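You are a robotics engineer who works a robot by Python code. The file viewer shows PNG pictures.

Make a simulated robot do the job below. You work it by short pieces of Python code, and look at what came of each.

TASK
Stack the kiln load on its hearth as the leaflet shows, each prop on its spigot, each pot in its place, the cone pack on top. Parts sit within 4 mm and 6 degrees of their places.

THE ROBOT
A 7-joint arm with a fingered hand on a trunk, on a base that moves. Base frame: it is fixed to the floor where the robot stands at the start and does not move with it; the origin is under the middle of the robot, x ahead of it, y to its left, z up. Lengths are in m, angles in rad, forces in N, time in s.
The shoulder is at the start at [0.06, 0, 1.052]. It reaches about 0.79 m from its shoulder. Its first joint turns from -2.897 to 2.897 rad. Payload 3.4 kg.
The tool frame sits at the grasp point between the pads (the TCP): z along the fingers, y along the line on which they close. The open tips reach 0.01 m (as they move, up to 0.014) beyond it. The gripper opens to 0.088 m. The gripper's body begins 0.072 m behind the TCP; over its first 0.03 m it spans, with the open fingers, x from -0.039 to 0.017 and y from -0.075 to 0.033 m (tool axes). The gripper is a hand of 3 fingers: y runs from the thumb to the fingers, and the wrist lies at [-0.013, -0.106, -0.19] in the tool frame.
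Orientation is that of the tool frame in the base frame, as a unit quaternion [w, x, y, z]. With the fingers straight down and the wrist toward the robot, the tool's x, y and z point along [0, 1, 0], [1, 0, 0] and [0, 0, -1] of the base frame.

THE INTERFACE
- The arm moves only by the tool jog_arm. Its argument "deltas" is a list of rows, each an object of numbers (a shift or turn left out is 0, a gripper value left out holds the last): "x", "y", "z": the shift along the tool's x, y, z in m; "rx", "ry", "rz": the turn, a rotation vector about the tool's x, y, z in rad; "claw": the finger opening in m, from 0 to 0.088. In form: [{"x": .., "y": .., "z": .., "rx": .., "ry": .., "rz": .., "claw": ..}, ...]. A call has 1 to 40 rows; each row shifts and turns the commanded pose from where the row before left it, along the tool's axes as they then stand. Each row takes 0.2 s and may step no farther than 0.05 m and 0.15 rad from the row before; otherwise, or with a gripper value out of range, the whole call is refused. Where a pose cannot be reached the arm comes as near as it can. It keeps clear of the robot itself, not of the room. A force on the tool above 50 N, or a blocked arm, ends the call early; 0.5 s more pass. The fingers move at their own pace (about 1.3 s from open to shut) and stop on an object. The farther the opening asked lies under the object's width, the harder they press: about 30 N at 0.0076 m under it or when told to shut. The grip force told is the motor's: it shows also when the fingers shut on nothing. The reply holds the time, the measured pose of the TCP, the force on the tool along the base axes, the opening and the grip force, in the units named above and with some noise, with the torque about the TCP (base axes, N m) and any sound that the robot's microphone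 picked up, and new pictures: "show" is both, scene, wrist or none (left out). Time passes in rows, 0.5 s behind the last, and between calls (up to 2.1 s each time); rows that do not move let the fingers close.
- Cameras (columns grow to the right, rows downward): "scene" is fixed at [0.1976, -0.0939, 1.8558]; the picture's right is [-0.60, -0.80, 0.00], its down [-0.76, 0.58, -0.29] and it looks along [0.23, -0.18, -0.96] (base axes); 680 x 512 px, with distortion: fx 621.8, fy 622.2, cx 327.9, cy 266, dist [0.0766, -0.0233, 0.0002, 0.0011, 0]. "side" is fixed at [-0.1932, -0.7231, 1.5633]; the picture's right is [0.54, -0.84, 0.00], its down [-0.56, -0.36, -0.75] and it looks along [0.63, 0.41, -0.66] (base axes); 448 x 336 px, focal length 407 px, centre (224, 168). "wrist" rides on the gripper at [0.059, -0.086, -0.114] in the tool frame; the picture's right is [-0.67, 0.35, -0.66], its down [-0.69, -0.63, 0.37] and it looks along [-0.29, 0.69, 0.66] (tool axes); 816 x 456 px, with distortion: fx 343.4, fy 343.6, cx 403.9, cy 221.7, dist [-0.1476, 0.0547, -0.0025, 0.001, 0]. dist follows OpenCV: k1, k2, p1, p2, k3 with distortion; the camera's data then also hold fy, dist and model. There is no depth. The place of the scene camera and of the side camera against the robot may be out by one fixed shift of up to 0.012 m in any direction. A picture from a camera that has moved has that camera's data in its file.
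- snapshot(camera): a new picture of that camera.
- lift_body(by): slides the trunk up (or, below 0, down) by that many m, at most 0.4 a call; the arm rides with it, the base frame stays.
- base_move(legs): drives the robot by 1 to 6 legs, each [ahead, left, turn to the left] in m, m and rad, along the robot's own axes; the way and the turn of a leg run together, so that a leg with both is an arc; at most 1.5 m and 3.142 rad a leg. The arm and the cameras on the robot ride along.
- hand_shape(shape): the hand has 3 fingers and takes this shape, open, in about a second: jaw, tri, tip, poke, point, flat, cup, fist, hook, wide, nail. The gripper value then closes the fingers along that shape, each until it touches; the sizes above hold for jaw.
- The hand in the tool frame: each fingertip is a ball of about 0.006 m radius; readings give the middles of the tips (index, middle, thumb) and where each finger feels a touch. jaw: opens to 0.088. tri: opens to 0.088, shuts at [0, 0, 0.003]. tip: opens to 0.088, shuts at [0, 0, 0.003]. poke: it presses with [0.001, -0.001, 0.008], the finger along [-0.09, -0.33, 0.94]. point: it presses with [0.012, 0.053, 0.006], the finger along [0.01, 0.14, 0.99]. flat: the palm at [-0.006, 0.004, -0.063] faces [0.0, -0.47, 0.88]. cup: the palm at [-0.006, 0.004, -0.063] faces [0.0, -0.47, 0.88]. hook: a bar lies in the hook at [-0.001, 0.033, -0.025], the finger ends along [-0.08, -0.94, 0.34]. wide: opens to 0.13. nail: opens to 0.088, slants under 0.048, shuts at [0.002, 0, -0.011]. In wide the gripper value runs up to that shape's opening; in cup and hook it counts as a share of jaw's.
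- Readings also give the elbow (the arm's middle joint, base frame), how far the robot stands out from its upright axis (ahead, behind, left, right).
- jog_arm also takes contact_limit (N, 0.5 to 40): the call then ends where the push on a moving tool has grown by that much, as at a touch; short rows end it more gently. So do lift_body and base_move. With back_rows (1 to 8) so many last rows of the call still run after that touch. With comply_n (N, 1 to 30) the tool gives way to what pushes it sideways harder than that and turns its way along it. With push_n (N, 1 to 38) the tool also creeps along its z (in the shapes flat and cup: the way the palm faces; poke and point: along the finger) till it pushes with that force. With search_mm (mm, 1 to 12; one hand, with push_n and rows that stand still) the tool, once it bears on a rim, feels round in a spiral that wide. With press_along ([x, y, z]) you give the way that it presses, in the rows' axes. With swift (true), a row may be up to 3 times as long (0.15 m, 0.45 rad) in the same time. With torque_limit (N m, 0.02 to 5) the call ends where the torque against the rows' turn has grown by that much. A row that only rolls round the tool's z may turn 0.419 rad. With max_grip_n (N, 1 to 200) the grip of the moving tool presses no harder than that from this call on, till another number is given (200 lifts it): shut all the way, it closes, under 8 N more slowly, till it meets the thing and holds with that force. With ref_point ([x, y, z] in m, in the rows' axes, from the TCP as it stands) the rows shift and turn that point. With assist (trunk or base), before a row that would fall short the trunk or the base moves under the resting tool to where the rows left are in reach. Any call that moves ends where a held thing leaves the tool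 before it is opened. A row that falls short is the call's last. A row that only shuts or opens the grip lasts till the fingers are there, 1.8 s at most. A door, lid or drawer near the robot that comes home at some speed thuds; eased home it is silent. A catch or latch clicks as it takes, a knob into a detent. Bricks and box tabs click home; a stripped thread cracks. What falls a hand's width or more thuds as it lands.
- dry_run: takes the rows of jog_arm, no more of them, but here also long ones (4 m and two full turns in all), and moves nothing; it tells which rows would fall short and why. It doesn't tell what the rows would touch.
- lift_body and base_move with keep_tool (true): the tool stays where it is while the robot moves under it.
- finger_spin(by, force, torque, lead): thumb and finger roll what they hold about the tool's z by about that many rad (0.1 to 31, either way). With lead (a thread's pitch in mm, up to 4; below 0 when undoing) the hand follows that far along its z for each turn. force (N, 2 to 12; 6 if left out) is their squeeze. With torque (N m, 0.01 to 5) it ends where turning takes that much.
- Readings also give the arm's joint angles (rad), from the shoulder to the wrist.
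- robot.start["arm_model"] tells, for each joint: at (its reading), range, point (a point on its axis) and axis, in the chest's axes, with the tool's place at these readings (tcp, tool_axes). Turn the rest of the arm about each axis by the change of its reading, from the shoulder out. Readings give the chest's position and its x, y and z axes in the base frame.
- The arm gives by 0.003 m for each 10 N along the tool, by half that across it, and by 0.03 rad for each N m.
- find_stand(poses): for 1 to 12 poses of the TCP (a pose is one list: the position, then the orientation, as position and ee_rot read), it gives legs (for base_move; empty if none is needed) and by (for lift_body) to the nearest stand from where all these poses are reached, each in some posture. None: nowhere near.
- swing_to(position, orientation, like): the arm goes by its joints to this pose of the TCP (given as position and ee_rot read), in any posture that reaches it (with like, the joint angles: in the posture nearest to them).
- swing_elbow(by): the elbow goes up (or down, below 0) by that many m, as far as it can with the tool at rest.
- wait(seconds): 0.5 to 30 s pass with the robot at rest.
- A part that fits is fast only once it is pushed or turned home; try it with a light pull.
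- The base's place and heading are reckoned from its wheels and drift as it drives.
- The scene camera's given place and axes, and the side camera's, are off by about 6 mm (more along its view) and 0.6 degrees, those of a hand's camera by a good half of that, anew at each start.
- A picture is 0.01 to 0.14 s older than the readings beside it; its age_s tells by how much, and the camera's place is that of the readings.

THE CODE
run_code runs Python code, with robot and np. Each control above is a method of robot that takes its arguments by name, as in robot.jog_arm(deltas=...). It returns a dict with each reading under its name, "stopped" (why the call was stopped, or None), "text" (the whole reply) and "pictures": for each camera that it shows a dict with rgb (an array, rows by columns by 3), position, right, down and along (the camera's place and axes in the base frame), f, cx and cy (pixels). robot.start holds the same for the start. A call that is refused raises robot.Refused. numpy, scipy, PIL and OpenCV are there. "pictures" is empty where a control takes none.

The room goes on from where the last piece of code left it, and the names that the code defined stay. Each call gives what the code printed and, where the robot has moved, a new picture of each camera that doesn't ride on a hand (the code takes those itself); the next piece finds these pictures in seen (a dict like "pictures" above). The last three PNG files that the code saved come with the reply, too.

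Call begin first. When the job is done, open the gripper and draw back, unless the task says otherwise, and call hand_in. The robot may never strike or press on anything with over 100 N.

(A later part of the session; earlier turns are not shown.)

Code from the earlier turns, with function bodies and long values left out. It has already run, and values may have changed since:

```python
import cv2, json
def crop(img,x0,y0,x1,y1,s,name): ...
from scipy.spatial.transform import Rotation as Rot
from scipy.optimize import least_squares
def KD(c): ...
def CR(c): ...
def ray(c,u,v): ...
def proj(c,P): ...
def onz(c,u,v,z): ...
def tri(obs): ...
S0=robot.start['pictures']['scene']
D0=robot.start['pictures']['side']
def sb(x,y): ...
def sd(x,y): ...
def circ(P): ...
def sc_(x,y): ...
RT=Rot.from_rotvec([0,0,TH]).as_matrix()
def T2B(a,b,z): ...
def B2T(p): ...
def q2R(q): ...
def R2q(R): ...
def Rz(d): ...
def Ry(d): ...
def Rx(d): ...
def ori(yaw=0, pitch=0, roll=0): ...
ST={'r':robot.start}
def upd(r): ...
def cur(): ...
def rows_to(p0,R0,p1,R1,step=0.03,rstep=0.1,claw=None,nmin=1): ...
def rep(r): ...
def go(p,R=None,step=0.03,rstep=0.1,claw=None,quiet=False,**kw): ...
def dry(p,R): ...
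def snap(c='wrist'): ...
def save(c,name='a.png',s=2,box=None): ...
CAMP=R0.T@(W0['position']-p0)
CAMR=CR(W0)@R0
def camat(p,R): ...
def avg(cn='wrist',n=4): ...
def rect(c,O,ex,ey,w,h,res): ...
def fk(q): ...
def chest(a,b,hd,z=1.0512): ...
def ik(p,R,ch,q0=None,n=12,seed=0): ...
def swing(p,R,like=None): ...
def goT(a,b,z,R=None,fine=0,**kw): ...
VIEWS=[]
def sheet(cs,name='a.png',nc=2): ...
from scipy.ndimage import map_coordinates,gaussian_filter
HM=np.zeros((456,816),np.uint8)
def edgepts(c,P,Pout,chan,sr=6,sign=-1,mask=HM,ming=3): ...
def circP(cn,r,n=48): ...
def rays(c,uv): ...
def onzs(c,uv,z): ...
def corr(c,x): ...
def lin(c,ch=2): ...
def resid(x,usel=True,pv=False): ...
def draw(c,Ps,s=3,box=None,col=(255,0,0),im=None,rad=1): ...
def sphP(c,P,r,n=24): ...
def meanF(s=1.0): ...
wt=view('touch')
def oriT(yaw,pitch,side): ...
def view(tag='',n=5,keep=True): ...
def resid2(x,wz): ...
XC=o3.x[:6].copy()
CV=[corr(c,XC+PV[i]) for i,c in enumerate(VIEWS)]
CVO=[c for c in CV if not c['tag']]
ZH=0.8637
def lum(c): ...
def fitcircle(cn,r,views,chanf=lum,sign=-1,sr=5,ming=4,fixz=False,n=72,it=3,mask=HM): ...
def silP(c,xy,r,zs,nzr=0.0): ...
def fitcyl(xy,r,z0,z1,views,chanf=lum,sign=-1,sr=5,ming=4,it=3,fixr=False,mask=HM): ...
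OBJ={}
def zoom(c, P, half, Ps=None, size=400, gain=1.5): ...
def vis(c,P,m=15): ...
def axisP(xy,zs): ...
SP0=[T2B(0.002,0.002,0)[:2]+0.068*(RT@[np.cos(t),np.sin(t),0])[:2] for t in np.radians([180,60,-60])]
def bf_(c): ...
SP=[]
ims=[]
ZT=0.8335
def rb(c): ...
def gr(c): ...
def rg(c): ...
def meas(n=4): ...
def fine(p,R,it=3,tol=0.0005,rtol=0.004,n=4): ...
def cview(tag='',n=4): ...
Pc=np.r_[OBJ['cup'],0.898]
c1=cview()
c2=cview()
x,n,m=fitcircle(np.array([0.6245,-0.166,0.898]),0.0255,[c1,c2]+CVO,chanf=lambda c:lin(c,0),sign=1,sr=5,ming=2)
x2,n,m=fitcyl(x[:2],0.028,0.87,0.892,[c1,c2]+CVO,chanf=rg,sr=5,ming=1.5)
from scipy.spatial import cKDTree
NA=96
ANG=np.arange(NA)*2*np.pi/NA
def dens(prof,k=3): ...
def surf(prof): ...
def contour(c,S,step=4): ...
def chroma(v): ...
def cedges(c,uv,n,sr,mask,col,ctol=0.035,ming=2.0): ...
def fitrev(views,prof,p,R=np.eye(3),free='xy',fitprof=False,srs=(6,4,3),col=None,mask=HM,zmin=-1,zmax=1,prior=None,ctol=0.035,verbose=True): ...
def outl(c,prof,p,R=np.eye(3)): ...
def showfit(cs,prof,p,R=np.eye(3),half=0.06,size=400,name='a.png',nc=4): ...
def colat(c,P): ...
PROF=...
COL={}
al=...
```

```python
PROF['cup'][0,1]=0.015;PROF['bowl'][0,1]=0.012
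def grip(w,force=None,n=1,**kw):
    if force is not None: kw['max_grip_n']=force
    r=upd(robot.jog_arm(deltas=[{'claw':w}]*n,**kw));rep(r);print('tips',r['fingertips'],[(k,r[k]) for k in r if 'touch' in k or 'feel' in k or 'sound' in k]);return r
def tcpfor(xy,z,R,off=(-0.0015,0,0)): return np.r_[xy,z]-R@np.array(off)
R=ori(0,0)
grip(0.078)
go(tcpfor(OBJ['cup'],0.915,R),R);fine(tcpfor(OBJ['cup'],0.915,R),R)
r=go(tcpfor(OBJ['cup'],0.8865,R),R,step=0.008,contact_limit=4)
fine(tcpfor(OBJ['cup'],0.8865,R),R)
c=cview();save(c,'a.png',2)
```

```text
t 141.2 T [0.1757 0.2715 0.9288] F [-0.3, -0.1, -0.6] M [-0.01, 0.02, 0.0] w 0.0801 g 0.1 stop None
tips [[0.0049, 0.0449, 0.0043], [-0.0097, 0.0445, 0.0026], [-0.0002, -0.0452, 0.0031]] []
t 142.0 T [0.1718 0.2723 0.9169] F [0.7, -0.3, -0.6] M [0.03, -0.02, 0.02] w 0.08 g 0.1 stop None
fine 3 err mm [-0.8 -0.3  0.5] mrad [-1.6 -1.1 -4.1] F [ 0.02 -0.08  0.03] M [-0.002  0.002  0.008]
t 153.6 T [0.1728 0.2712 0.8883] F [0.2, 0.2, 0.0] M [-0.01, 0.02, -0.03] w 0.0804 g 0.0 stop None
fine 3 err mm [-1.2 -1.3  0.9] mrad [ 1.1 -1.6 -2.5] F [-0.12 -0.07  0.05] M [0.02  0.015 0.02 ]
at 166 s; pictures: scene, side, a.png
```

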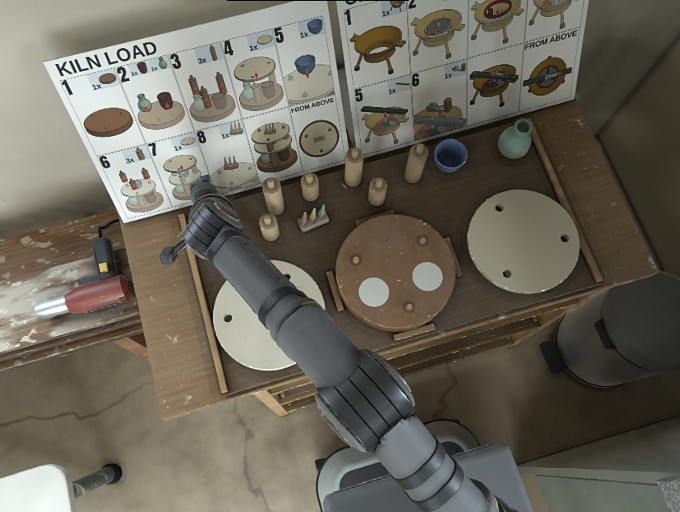

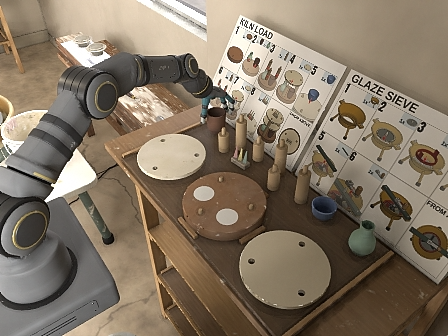

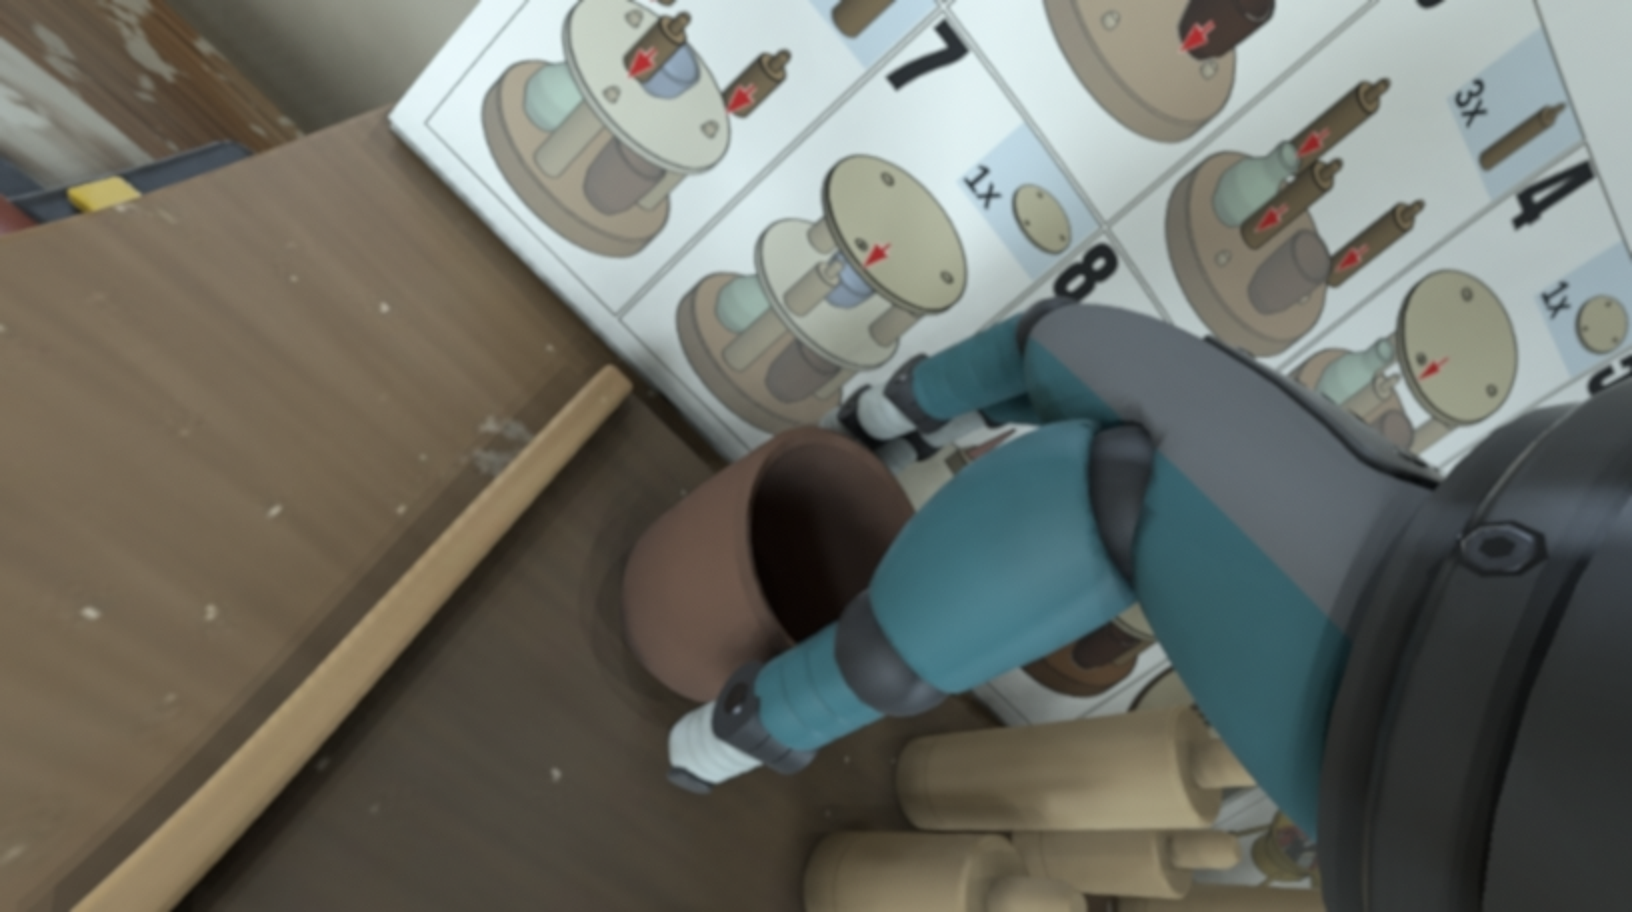

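```python
r=grip(0.0,12);print(r['text'])
r=grip(0.0,12)
p0,R0=meas();print(ST['F'])
r=go(p0+[0,0,0.02],R0,step=0.005)
meas();print(ST['F'],ST['M'])
c=cview()
def inhand(c,k,p,R=np.eye(3),free='xyzt',mask=None,**kw):
    p,R,_=fitrev([c],PROF[k],p,R,free=free,col=COL.get(k),mask=mask,**kw)
    loc=c['R'].T@(p-c['tcp']);ax=c['R'].T@R[:,2];print('in tool: base',loc,'axis',ax)
    return p,R
p,Ro=inhand(c,'cup',np.r_[OBJ['cup'],ZT]+(c['tcp']-p0),ctol=0.05)
showfit([c],PROF['cup'],p,Ro,size=700)
```

```text
t 168.0 T [0.1736 0.2725 0.8853] F [0.3, -0.3, -0.4] M [0.02, 0.0, 0.02] w 0.0594 g 11.9 stop None
tips [[0.0039, 0.0359, 0.0062], [-0.0097, 0.0309, 0.0044], [0.0017, -0.0302, 0.003]] [('touch', [[0.0054, 0.0268, -0.0122], [-0.0081, 0.0273, 0.0029], [0.0016, -0.0264, 0.0031]])]
t: 168.0
position: [0.6229, -0.165, 0.8853]
ee_rot: [-0.001, 0.821, 0.57, -0.001]
wrist_force: [0.3, -0.3, -0.4]
mean force: [0.04, -0.12, 0.09]
wrist_torque: [0.02, 0.0, 0.02]
gripper_width: 0.0594
grasp_force: 11.9
shape: jaw
fingertips: [[0.0039, 0.0359, 0.0062], [-0.0097, 0.0309, 0.0044], [0.0017, -0.0302, 0.003]]
touch: [[0.0054, 0.0268, -0.0122], [-0.0081, 0.0273, 0.0029], [0.0016, -0.0264, 0.0031]]
joint angles: [-0.471, 0.991, -0.063, 0.979, -0.365, 0.611, 0.681]
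elbow: [0.2207, -0.1588, 1.1633]
joints allow a turn about the tool's z of: [0.524, -1.047]
trunk travel left (down, up): [-0.525, 0.065]
robot x, y, heading: [-0.0716, -0.1558, -0.368]
stands out: [0.708, 0.277, 0.319, 0.269]
chest position: [-0.0711, -0.156, 1.0519]
chest axes: [[0.9327, -0.3608, -0.0001], [0.3608, 0.9327, -0.001], [0.0005, 0.0009, 1.0]]
t 168.4 T [0.174  0.2733 0.8859] F [0.1, -0.4, -0.5] M [0.0, 0.0, -0.02] w 0.0577 g 12.5 stop None
tips [[0.0051, 0.0354, 0.0061], [-0.0093, 0.0303, 0.0034], [0.0017, -0.0302, 0.003]] [('touch', [[0.0045, 0.0269, -0.0117], [-0.0071, 0.0266, 0.0028], [0.0017, -0.0278, 0.0017]])]
[ 0.0125 -0.0525  0.02  ]
t 171.9 T [0.1726 0.2731 0.9069] F [0.7, 0.0, -0.9] M [-0.02, 0.0, 0.01] w 0.0578 g 12.2 stop None
[-0.0075 -0.21   -0.7825] [-0.0025  0.0275 -0.02  ]
fit T [0.1694 0.2719 0.8539] axis [ 0.009 -0.005  1.   ] n [126] med px 0.3
in tool: base [-0.0012 -0.0032  0.0529] axis [-0.0065  0.0076 -0.9999]
at 176 s; pictures: scene, side, a.png
```

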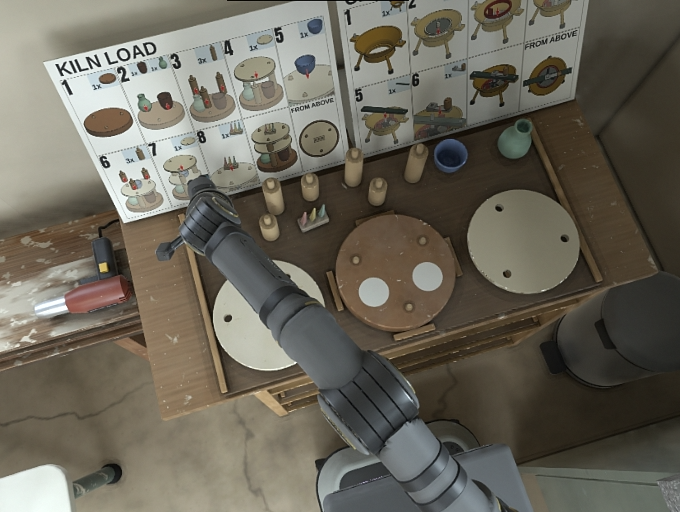

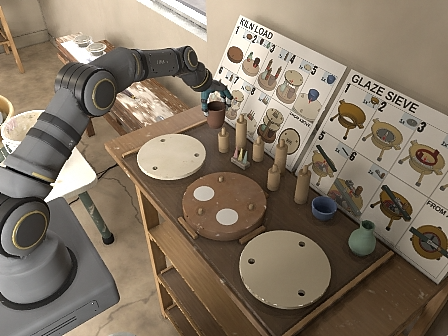

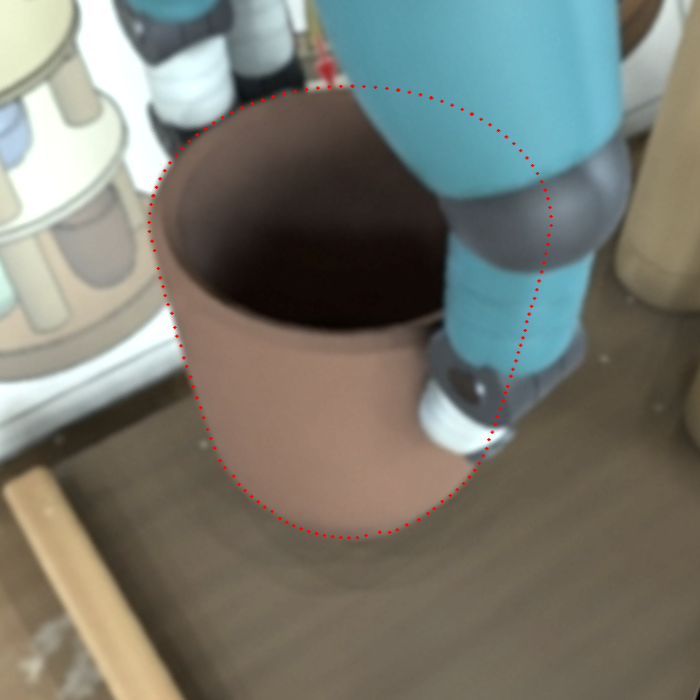

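```python
pts={'padL':((612,576),(336,773),np.r_[0.359,-0.305,ZH]),'padR':((773,529),(428,867),np.r_[0.3258,-0.3925,ZH]),
'T1':((303,248),(486,462),np.r_[OBJ['T1'],0.9445]),'T2':((553,155),(650,562),np.r_[OBJ['T2'],0.9445]),'T3':((750,143),(745,665),np.r_[OBJ['T3'],0.9445]),
's1':((292,354),(415,514),np.r_[OBJ['s1'],0.9075]),'s3':((627,245),(619,661),np.r_[OBJ['s3'],0.9075]),
'cup':((122,345),(384,447),np.r_[OBJ['cup'],0.8996]),'vase':((1060,78),(993,897),np.r_[OBJ['vase'],0.9135])}
PADS=[np.r_[0.359,-0.305,ZH],np.r_[0.3258,-0.3925,ZH]]
PROF['tall']=np.array(PROF['tall']);PROF['short']=np.array(PROF['short'])
PROF['shelf']=np.array([(0,0.091),(0.001,0.092),(0.009,0.092),(0.010,0.091)])
XF={}
for nm,c0,ff,ix in [('scene',S0,sb,0),('side',D0,sd,1)]:
    uv=np.array([ff(*v[ix])[1:] for v in pts.values()]);P=np.array([v[2] for v in pts.values()])
    x=least_squares(lambda x:np.r_[(proj(corr(c0,x),P)-uv).ravel(),x*20],np.zeros(6)).x
    for it,sr in enumerate((3,2,2)):
        c=corr(c0,x);L=[];N=[];E=[]
        items=[('tall',k) for k in ('T1','T2','T3')]+[('short',k) for k in ('s1','s2','s3')]+[(k,k) for k in ('cup','bowl','vase')]
        for pk,k in items:
            S=surf(dens(PROF[pk]))+np.r_[OBJ[k],ZT];idx,n,uv=contour(c,S);ok,e=cedges(c,uv,n,sr,None,None,ming=5)
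            L.append(S.reshape(-1,3)[idx][ok]);N.append(n[ok]);E.append(e[ok])
        for cn,r_ in [(PADS[0],0.025),(PADS[1],0.025)]:
            Pp=circP(cn,r_,60);uv=proj(c,Pp);n=proj(c,circP(cn,r_+.001,60))-uv;n/=np.linalg.norm(n,axis=1)[:,None];ok,e=cedges(c,uv,n,sr,None,None,ming=5)
            L.append(Pp[ok]);N.append(n[ok]);E.append(e[ok])
        L=np.vstack(L);N=np.vstack(N);E=np.vstack(E)
        o=least_squares(lambda x:np.r_[((proj(corr(c0,x),L)-E)*N).sum(1),x*20],x,loss='cauchy',f_scale=0.4,x_scale=0.001);x=o.x
    print(nm,x,len(L),np.median(np.abs(o.fun)));XF[nm]=x
def fview(nm,n=5): return corr(avg(nm,n),XF[nm])
S1=corr(S0,XF['scene']);D1=corr(D0,XF['side'])
for k in 'LR':
    p,_,pr=fitrev([S1,D1]+CVO,PROF['shelf'],np.r_[OBJ[k],ZH-0.010],free='xyz',fitprof=True,srs=(3,2,2));print(pr.T);
cs=[fview('scene'),fview('side'),cview()]
p,Ro,_=fitrev(cs,PROF['cup'],cs[2]['tcp']+cs[2]['R']@[-0.001,-0.001,0.0525],free='xyzt',col=COL['cup'],ctol=0.06,mask=None,srs=(4,3,2));print(cs[2]['R'].T@(p-cs[2]['tcp']))
showfit(cs,PROF['cup'],p,Ro)
```

```text
scene [-0.0022  0.0049 -0.0051 -0.0025  0.0015 -0.0057] 525 0.11781153349591082
side [ 0.0006  0.006  -0.0023 -0.0005  0.0004 -0.0087] 461 0.14003679182800483
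fit T [-0.009   0.2234  0.8541] axis [0. 0. 1.] n [159, 84, 164, 233, 236, 141] med px 0.2
[[0.     0.0009 0.0085 0.0094]
 [0.0916 0.0921 0.0925 0.0917]]
fit T [-0.0101 -0.22    0.8538] axis [0. 0. 1.] n [155, 122, 68, 138, 200, 100, 37, 98, 106, 158, 72, 91] med px 0.17
[[0.     0.0009 0.0085 0.0095]
 [0.0917 0.0923 0.0927 0.0919]]
fit T [0.1696 0.2718 0.8539] axis [ 0.004 -0.002  1.   ] n [8, 21, 125] med px 0.3
[-0.0012 -0.003   0.0529]
at 179 s; pictures: scene, side, a.png
```

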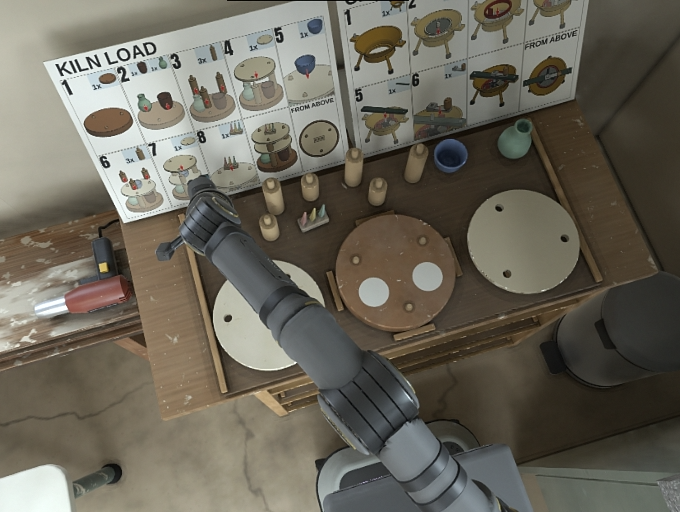

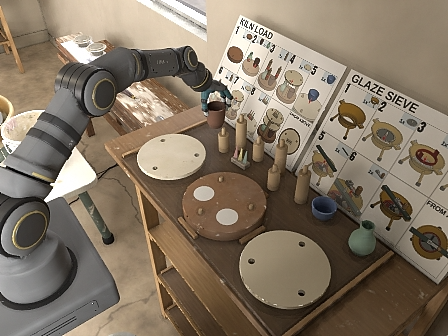

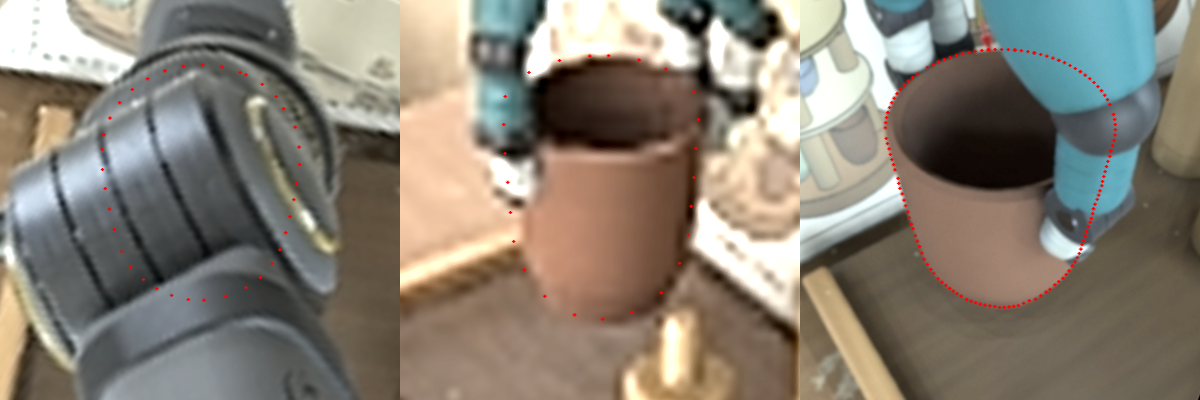

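```python
def tipsP(c,cam=None,r=0.0055): return np.vstack([sphP(cam or c,c['tcp']+c['R']@t,r) for t in np.array(c['tips'])])
ims=[]
for c in [c2,corr(wt,XC),cs[2]]:
    im=draw(c,tipsP(c),4,(315,170,495,420));ims.append(np.clip(im*1.4,0,255).astype(np.uint8))
sheet(ims,'a.png',3)
sheet([zoom(cs[1],cs[2]['tcp'],0.06,[(tipsP(cs[2],cs[1]),(255,0,0))],800,1.0)],'b.png',1)
print(cs[2]['tips'],ST['r']['touch'])
```

```text
[[0.0037, 0.0318, 0.0056], [-0.0097, 0.0307, 0.0031], [0.0001, -0.0298, 0.0031]] [[0.0044, 0.0274, 0.0044], [-0.0079, 0.0283, 0.0044], [0.0011, -0.0261, 0.0027]]
at 179 s; pictures: b.png
```

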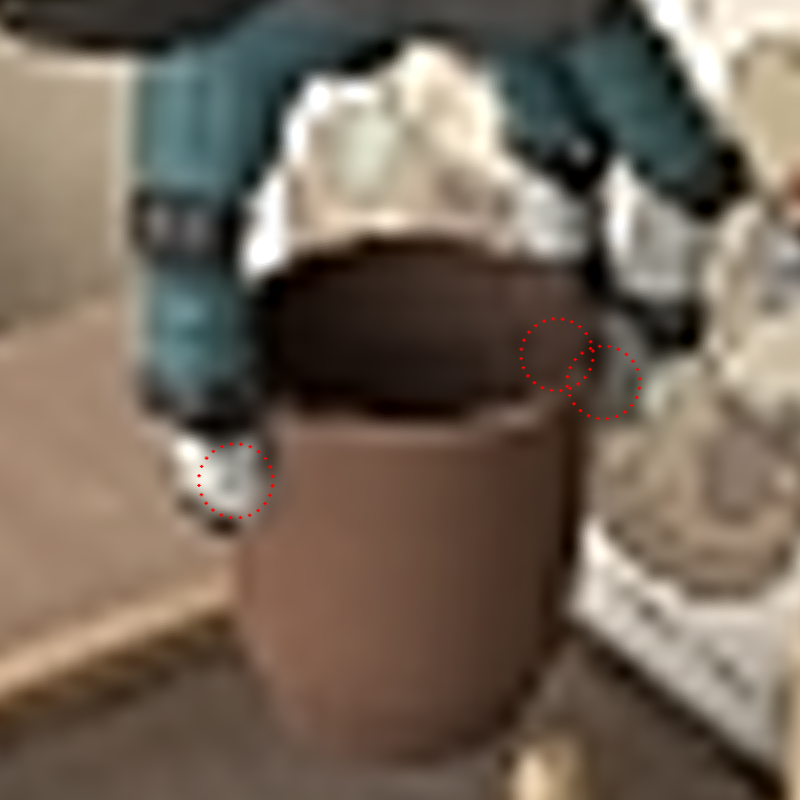

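View /workdir/runs/start0/a.png

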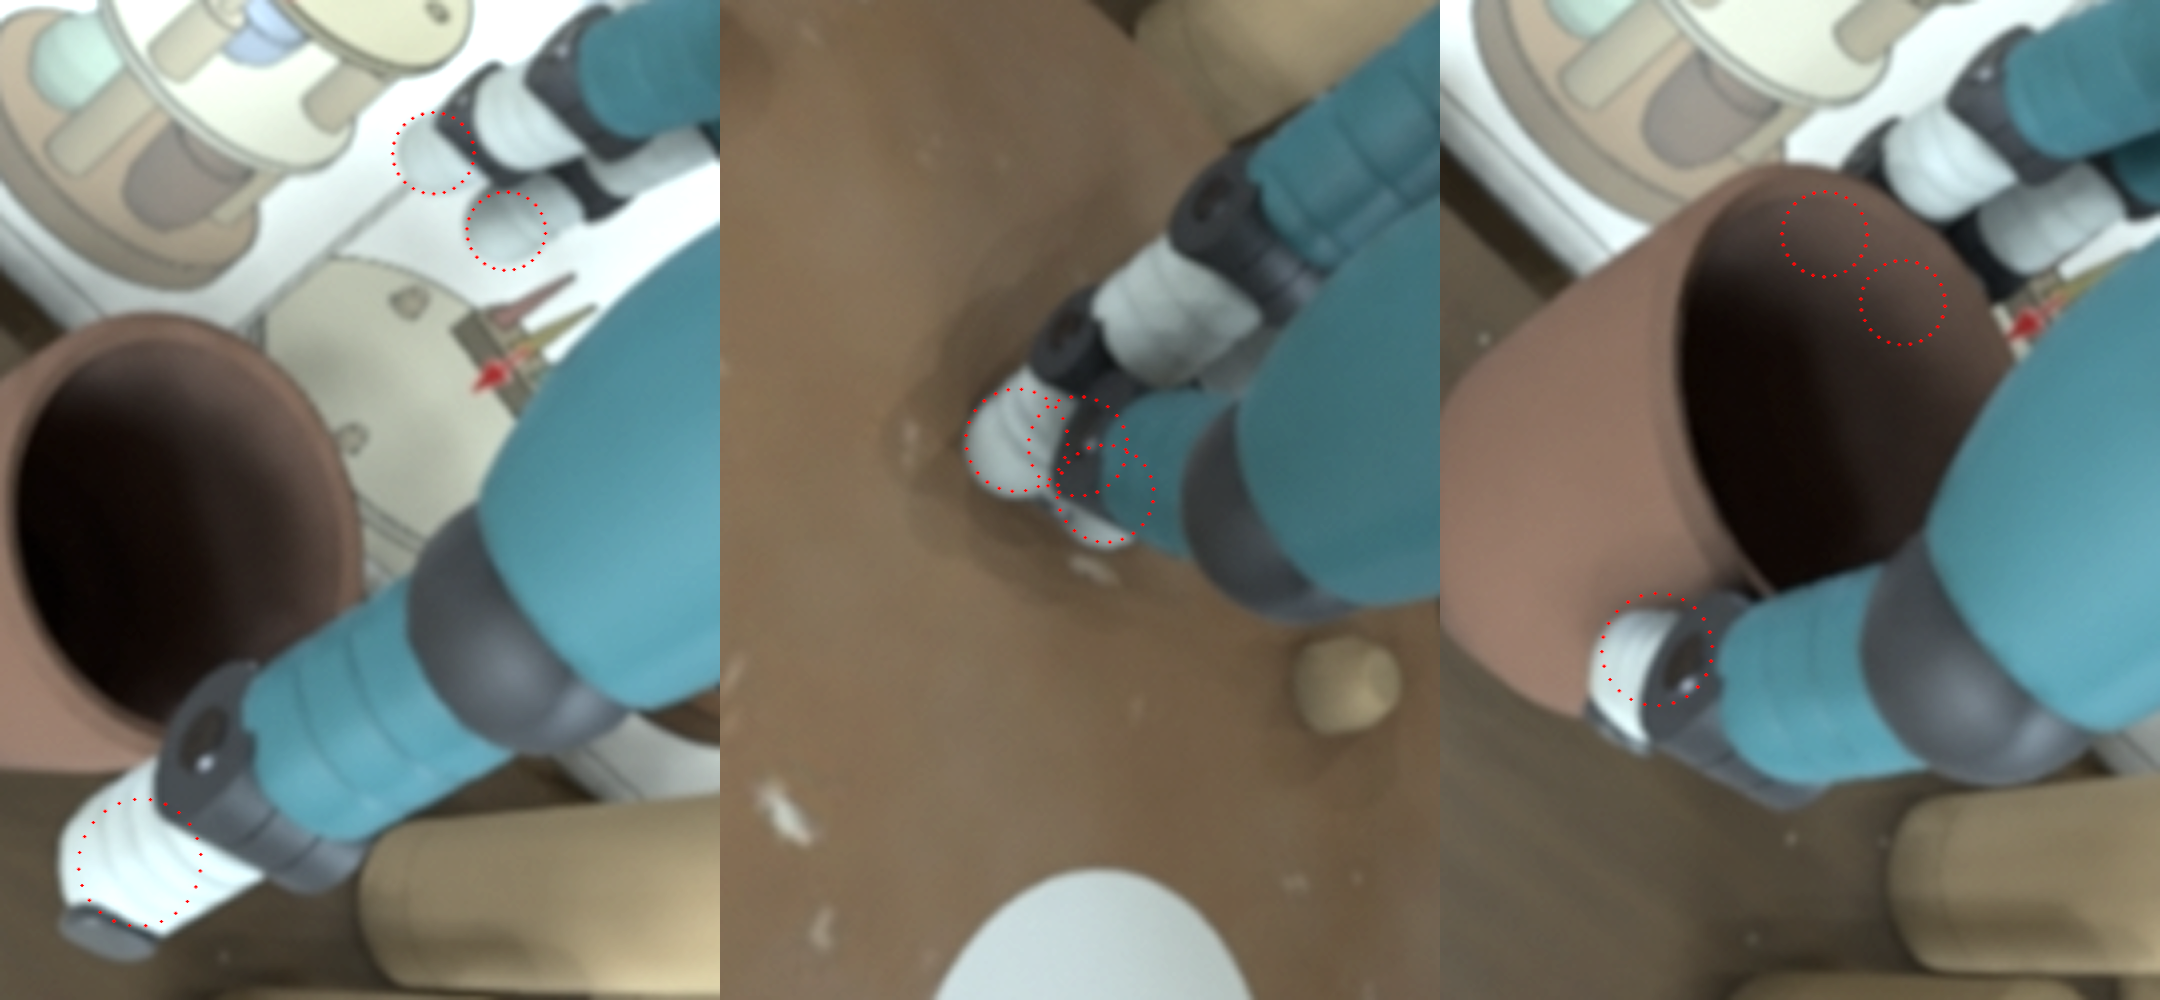

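```python
import os
def fresh():
    for f in os.listdir('.'):
        if f.endswith('.png'): os.remove(f)
fresh()
cw=cs[2]
pa=cw['tcp']+cw['R']@[-0.0012,0.0003,0.0525]
pb,Rb,_=fitrev([cs[1]],PROF['cup'],pa,free='xy',col=None,mask=None,srs=(2,2),zmax=0.04);print(cw['R'].T@(pb-cw['tcp']))
sheet([zoom(c,pa+[0,0,0.033],0.055,[(outl(c,PROF['cup'],pa),(0,255,0)),(outl(c,PROF['cup'],p,Ro),(255,0,0))],700,g) for c,g in ((cw,1.5),(cs[1],1.0))],'c.png')
print(cw['R'].T@(cw['position']-cw['tcp']),c2['R'].T@(c2['position']-c2['tcp']),CR(cw)@cw['R'],CR(c2)@c2['R'])
```

```text
fit T [0.1693 0.267  0.8543] axis [0. 0. 1.] n [17] med px 0.15
[-0.006  -0.0033  0.0525]
[ 0.0593 -0.0897 -0.1114] [ 0.0611 -0.088  -0.1123] [[-0.6717  0.3499 -0.6531]
 [-0.6829 -0.6343  0.3625]
 [-0.2874  0.6894  0.6649]] [[-0.6703  0.3497 -0.6545]
 [-0.6832 -0.635   0.3605]
 [-0.2896  0.6888  0.6646]]
at 179 s; pictures: c.png
```

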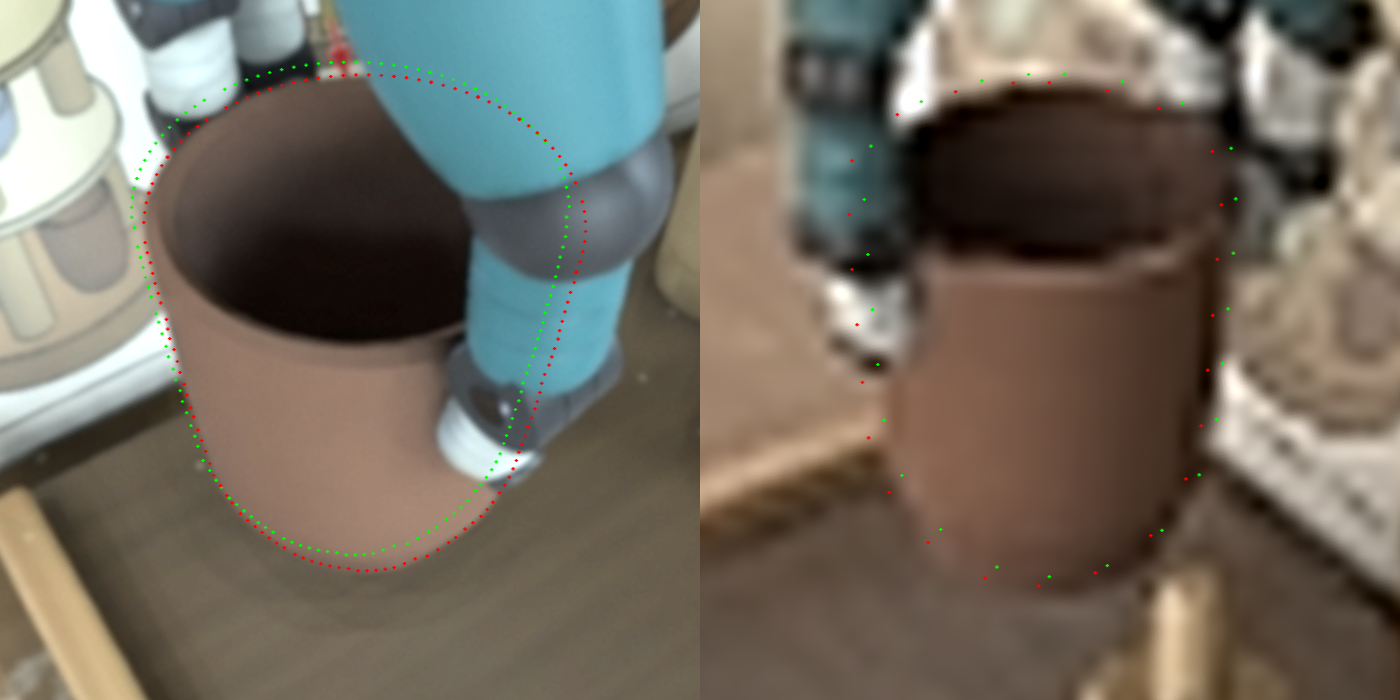

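```python
p0,R0=cur()
r=go(np.r_[p0[:2],1.02],R0,step=0.015)
r=goT(0.05,0.10,1.02,ori(0,0),step=0.02)
def camtool(c):
    R=CR(c).T@CAMR;return np.array(c['position'])-R@CAMP,R
CAMP=np.mean([c['R'].T@(c['position']-c['tcp']) for c in VIEWS],0);print(CAMP,np.std([c['R'].T@(c['position']-c['tcp']) for c in VIEWS],0))
CAMR=Rot.from_matrix([CR(c)@c['R'] for c in VIEWS]).mean().as_matrix()
for i in range(16):
    r=upd(robot.wait(seconds=0.5 if i<10 else 3));c=snap();pc,Rc=camtool(c)
    pk,Rk,_=fk(r['joint angles'])
    print(r['t'],B2T(r['position']),B2T(pc),(Rot.from_matrix(q2R(r['ee_rot'])@ori(0,0).T).as_rotvec()*1000).round(1),(Rot.from_matrix(Rc@ori(0,0).T).as_rotvec()*1000).round(1),r['joint angles'][:4])
```

```text
t 181.2 T [0.1716 0.2716 1.0186] F [-0.9, -0.4, -1.6] M [0.0, -0.01, -0.02] w 0.0527 g 11.9 stop None
t 183.9 T [0.0491 0.1016 1.0204] F [0.3, 0.4, -1.3] M [-0.03, 0.0, 0.0] w 0.0527 g 12.3 stop None
[ 0.0593 -0.0858 -0.1142] [0.001  0.001  0.0008]
184.4 [0.049  0.1014 1.0205] [0.0492 0.0995 1.0217] [-1.6 -1.1 -5.9] [ 0.3 -2.7 -5.3] [-0.173, 0.133, -0.021, 1.855]
184.9 [0.0491 0.1015 1.0204] [0.0493 0.0997 1.0217] [-1.6 -1.1 -5.9] [ 0.3 -2.6 -5.3] [-0.173, 0.133, -0.021, 1.855]
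185.4 [0.0491 0.1015 1.0204] [0.0493 0.0997 1.0217] [-1.6 -1.1 -5.9] [ 0.3 -2.7 -5.2] [-0.173, 0.133, -0.021, 1.855]
185.9 [0.0491 0.1015 1.0204] [0.0493 0.0997 1.0217] [-1.6 -1.1 -5.9] [ 0.3 -2.7 -5.2] [-0.173, 0.133, -0.021, 1.855]
186.5 [0.0491 0.1015 1.0204] [0.0493 0.0997 1.0217] [-1.6 -1.1 -5.9] [ 0.3 -2.7 -5.2] [-0.173, 0.133, -0.021, 1.855]
187.0 [0.0491 0.1015 1.0204] [0.0493 0.0997 1.0217] [-1.6 -1.1 -5.9] [ 0.3 -2.7 -5.3] [-0.173, 0.133, -0.021, 1.855]
187.5 [0.0491 0.1015 1.0204] [0.0493 0.0997 1.0217] [-1.6 -1.1 -5.9] [ 0.3 -2.7 -5.3] [-0.173, 0.133, -0.021, 1.855]
188.0 [0.0491 0.1015 1.0205] [0.0493 0.0997 1.0217] [-1.6 -1.1 -5.9] [ 0.3 -2.7 -5.2] [-0.173, 0.133, -0.021, 1.855]
188.5 [0.0491 0.1015 1.0204] [0.0493 0.0997 1.0217] [-1.6 -1.1 -5.9] [ 0.3 -2.7 -5.2] [-0.173, 0.133, -0.021, 1.855]
189.0 [0.0491 0.1015 1.0204] [0.0493 0.0997 1.0217] [-1.6 -1.1 -5.9] [ 0.3 -2.7 -5.2] [-0.173, 0.133, -0.021, 1.855]
192.0 [0.0491 0.1015 1.0204] [0.0493 0.0997 1.0217] [-1.6 -1.1 -5.9] [ 0.3 -2.7 -5.2] [-0.173, 0.133, -0.021, 1.855]
195.0 [0.0491 0.1015 1.0204] [0.0493 0.0997 1.0217] [-1.6 -1.1 -5.9] [ 0.3 -2.7 -5.3] [-0.173, 0.133, -0.021, 1.855]
198.0 [0.0491 0.1015 1.0204] [0.0493 0.0997 1.0217] [-1.6 -1.1 -5.9] [ 0.3 -2.7 -5.2] [-0.173, 0.133, -0.021, 1.855]
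201.0 [0.0491 0.1015 1.0204] [0.0493 0.0997 1.0217] [-1.6 -1.1 -5.9] [ 0.3 -2.7 -5.3] [-0.173, 0.133, -0.021, 1.855]
204.0 [0.0491 0.1015 1.0204] [0.0493 0.0997 1.0217] [-1.6 -1.1 -5.9] [ 0.3 -2.7 -5.2] [-0.173, 0.133, -0.021, 1.855]
207.0 [0.0491 0.1015 1.0204] [0.0493 0.0997 1.0217] [-1.6 -1.1 -5.9] [ 0.3 -2.6 -5.3] [-0.173, 0.133, -0.021, 1.855]
at 207 s; pictures: scene, side
```

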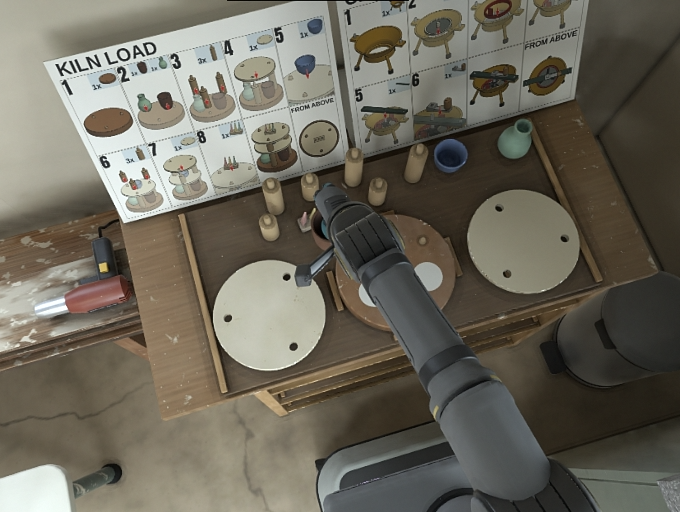

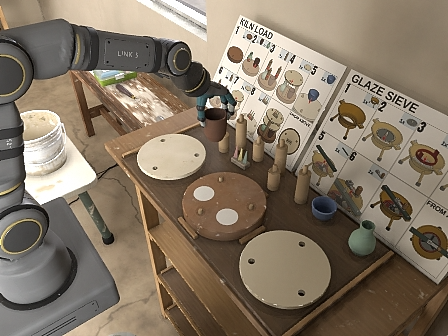

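```python
def est(r=None,c=None):
    r=r or ST['r'];c=c or snap();pc,Rc=camtool(c)
    p=0.35*np.array(r['position'])+0.65*pc;R=Rot.from_matrix([q2R(r['ee_rot']),Rc]).mean(weights=[0.35,0.65]).as_matrix()
    return p,R
def meas(s=0.5):
    r=upd(robot.wait(seconds=s));p,R=est(r)
    ST['r']=dict(r);ST['r']['position']=p;ST['r']['ee_rot']=R2q(R);ST['F']=np.array(r['mean force']);ST['M']=np.array(r['wrist_torque'])
    return p,R
def fine(p,R,it=2,tol=0.0008,rtol=0.005):
    for i in range(it+1):
        p0,R0=meas();e=p-p0;er=Rot.from_matrix(R@R0.T).as_rotvec()
        if (np.linalg.norm(e)<tol and np.linalg.norm(er)<rtol) or i==it: break
        g=1 if i==0 else 0.7
        go(p0+g*e,Rot.from_rotvec(g*er).as_matrix()@R0,quiet=True)
    print('fine',i,'err mm',(RT.T@e*1000).round(1),'mrad',(er*1000).round(1),'F',ST['F'].round(2))
def cview(tag='',n=3):
    meas();c=avg('wrist',n);c['tcp'],c['R']=camtool(c);c['tips']=ST['r']['fingertips'];c['tag']=tag
    return corr(c,XC)
def shift(d,step=0.01,quiet=False,**kw):
    p,R=cur();return go(p+np.array(d),R,step=step,quiet=quiet,**kw)
def dT(a,b,z=0): return RT@np.array([a,b,z])
R=ori(0,0);loc=np.array([-0.001,-0.001,0.0525])
tg=PADS[1]+[0,0,0.006]
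go(tg+[0,0,0.05]-R@loc,R,step=0.02);meas()
go(tg-R@loc,R,step=0.01,contact_limit=4);fine(tg-R@loc,R)
print(ST['r']['fingertips'],ST['r'].get('touch'))
cs=[cview(),fview('side'),fview('scene')]
p,Ro=inhand(cs[0],'cup',tg,ctol=0.05)
print('err mm',RT.T@(p-tg)*1000)
fresh();showfit(cs,PROF['cup'],p,Ro,size=500);save(cs[0],'b.png',2)
```

```text
t 209.4 T [-0.0228 -0.0455  0.9722] F [0.3, 0.2, -0.3] M [0.03, -0.02, -0.02] w 0.0542 g 11.9 stop None
t 212.5 T [-0.0255 -0.0454  0.9226] F [-0.2, 0.7, -0.5] M [-0.02, 0.02, 0.02] w 0.0542 g 11.8 stop None
fine 2 err mm [ 0.9 -1.   1.5] mrad [2.2 4.1 5.9] F [-0.04  0.02 -0.42]
[[0.0048, 0.0323, 0.0049], [-0.0086, 0.0296, 0.0039], [0.0009, -0.0297, 0.0031]] [[0.0055, 0.0276, 0.0052], [-0.0084, 0.0274, 0.0032], [0.0007, -0.026, 0.0027]]
fit T [-0.0243 -0.0442  0.8687] axis [-0.003  0.016  1.   ] n [114] med px 0.24
in tool: base [-0.0009 -0.0008  0.0522] axis [ 0.0153  0.0022 -0.9999]
err mm [ 0.1682  0.8194 -0.9721]
at 217 s; pictures: scene, side, a.png, b.png
```

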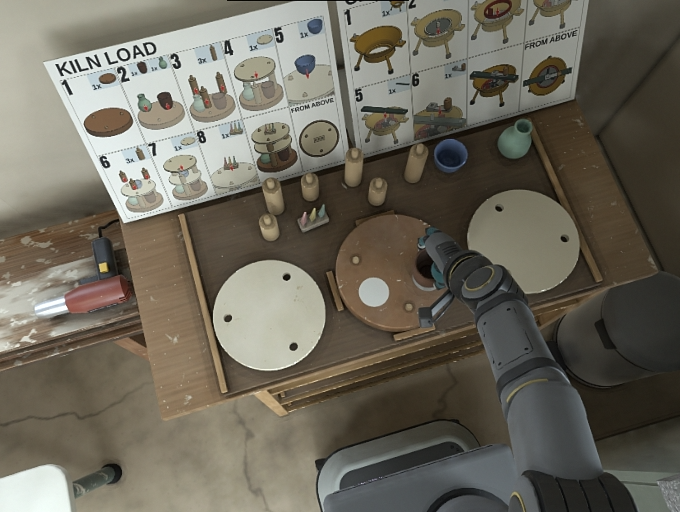

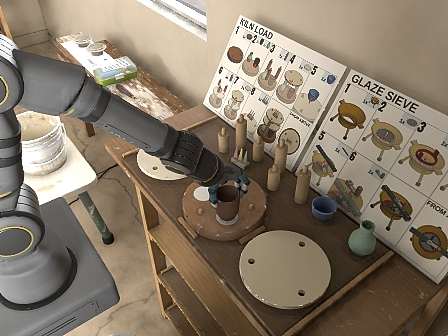

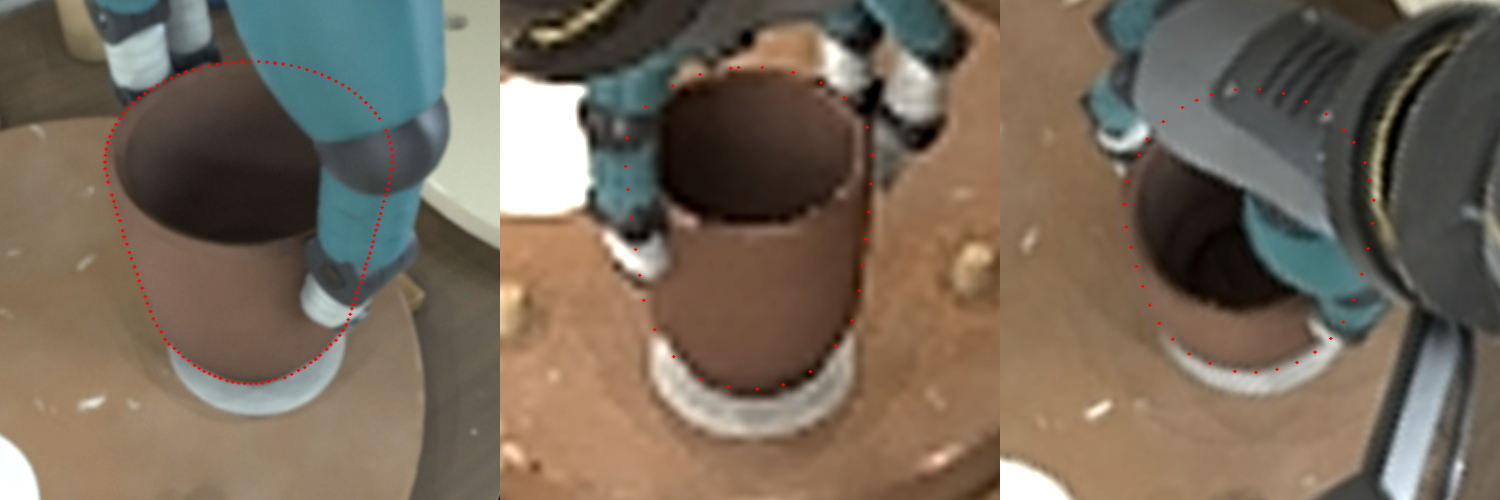

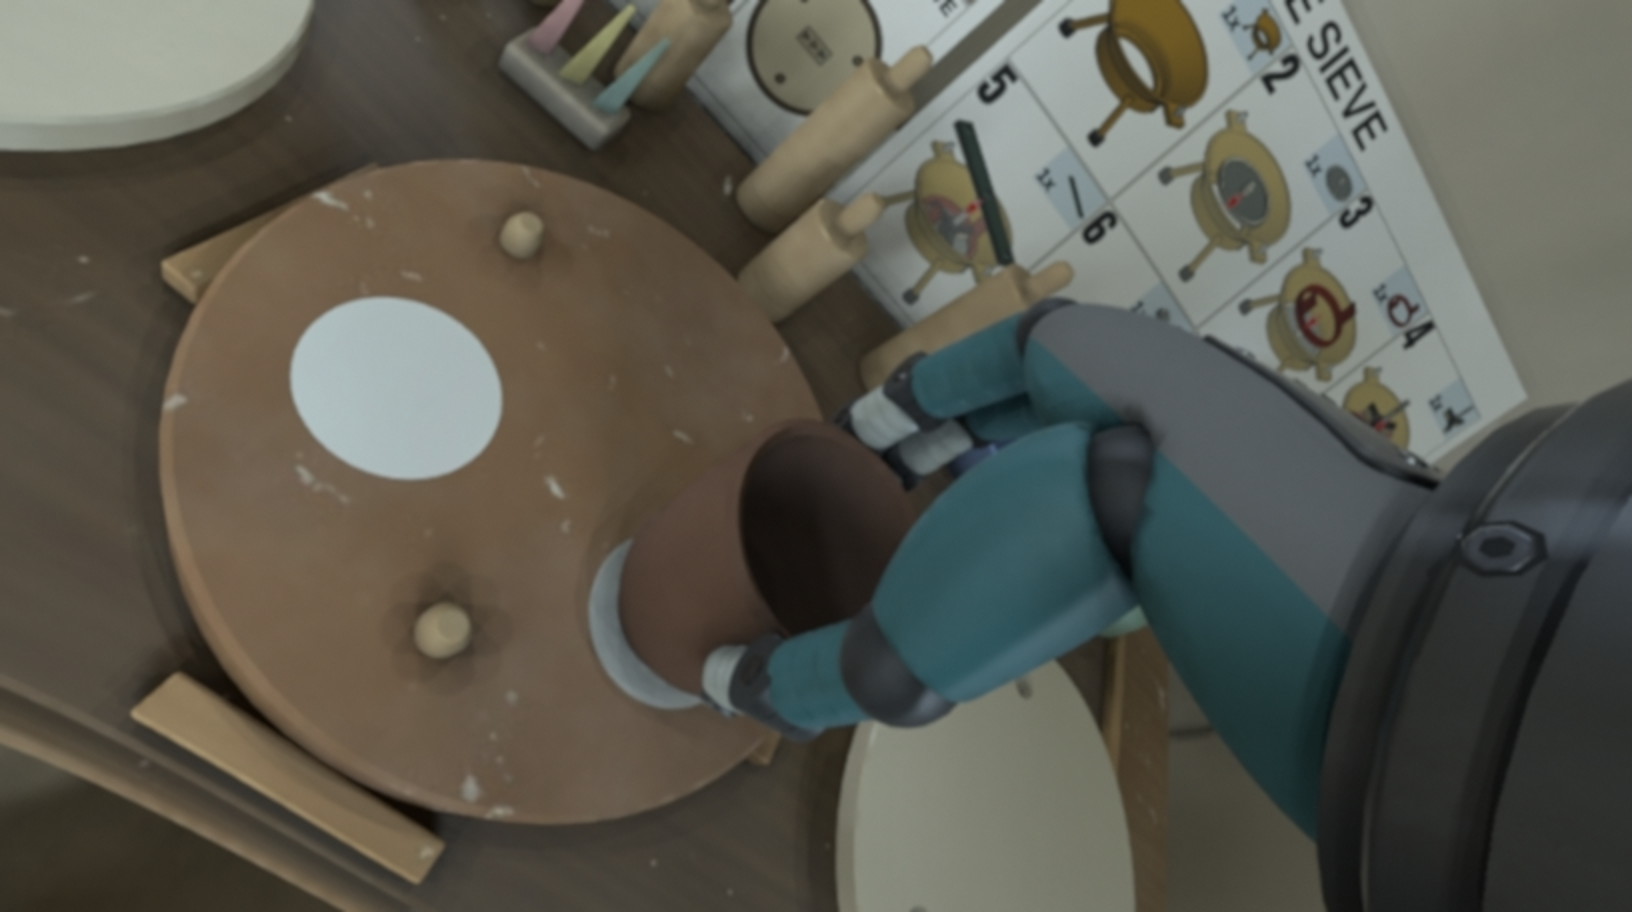

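```python
def down(d,lim=2.5,step=0.001,lat=(0,0)):
    p,R=cur();r=go(p+[0,0,-d],R,step=step,contact_limit=lim);p,R=meas();print('after',B2T(p),'F',ST['F'].round(2));return r
shift(dT(0,-0.0008));meas()
r=down(0.009)
```

```text
t 216.9 T [-0.0243 -0.0424  0.9209] F [0.4, 0.2, -0.3] M [-0.01, -0.02, 0.0] w 0.0542 g 12.2 stop None
t 219.7 T [-0.0232 -0.0425  0.9142] F [-0.2, 0.7, 1.2] M [0.0, 0.0, 0.0] w 0.0534 g 11.5 stop stopped in row 9: the force on the tool changed by as much as was asked; the commanded pose now lies on the row's line, as far along as the tool got
after [-0.0234 -0.0437  0.9143] F [-0.25  0.32  1.06]
at 220 s; pictures: scene, side
```

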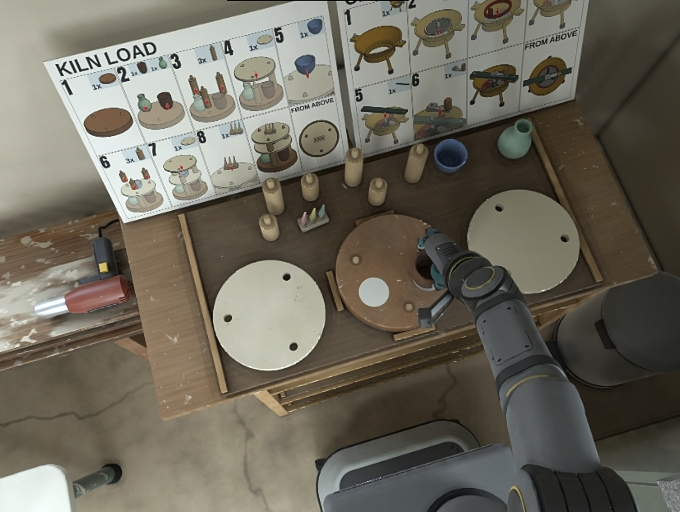

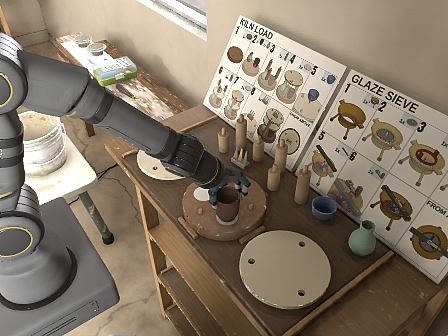

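```python
def release(w,w0=None):
    w0=w0 if w0 is not None else ST['r']['gripper_width']
    r=upd(robot.jog_arm(deltas=[{'claw':float(x)} for x in np.linspace(w0,w,5)[1:]]));rep(r);print(r['fingertips'],r.get('touch'));return r
release(0.08);meas()
shift([0,0,0.04],contact_limit=4);meas()
goT(0.0,-0.06,1.02,ori(0,0));ca=cview()
goT(0.12,-0.25,1.02,ori(0,0));cb=cview()
cs=[ca,fview('side'),fview('scene')]
p,Ro,_=fitrev(cs,PROF['cup'],PADS[1],free='xy',col=None,srs=(4,3,2));print('err mm',RT.T@(p-PADS[1])*1000)
fresh();showfit(cs,PROF['cup'],p,Ro,size=500)
```

```text
t 222.1 T [-0.0234 -0.042   0.9141] F [0.2, -0.5, -0.7] M [-0.03, -0.02, 0.0] w 0.0815 g 0.1 stop None
[[0.0055, 0.0448, 0.0039], [-0.0097, 0.0467, 0.0043], [-0.0001, -0.0471, 0.0025]] None
t 224.7 T [-0.0254 -0.0437  0.9547] F [-0.1, -0.3, 0.6] M [-0.03, -0.02, -0.04] w 0.0812 g 0.2 stop None
t 226.3 T [ 0.002  -0.0583  1.0196] F [-0.5, 0.1, 0.4] M [0.02, 0.04, -0.03] w 0.0812 g 0.2 stop None
t 229.1 T [ 0.1216 -0.251   1.0193] F [0.8, 0.0, -0.3] M [-0.03, -0.02, -0.01] w 0.0812 g 0.0 stop None
fit T [-0.023  -0.0442  0.8637] axis [0. 0. 1.] n [137, 47, 57] med px 0.33
err mm [1.418  0.7323 0.    ]
at 230 s; pictures: scene, side, a.png
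```

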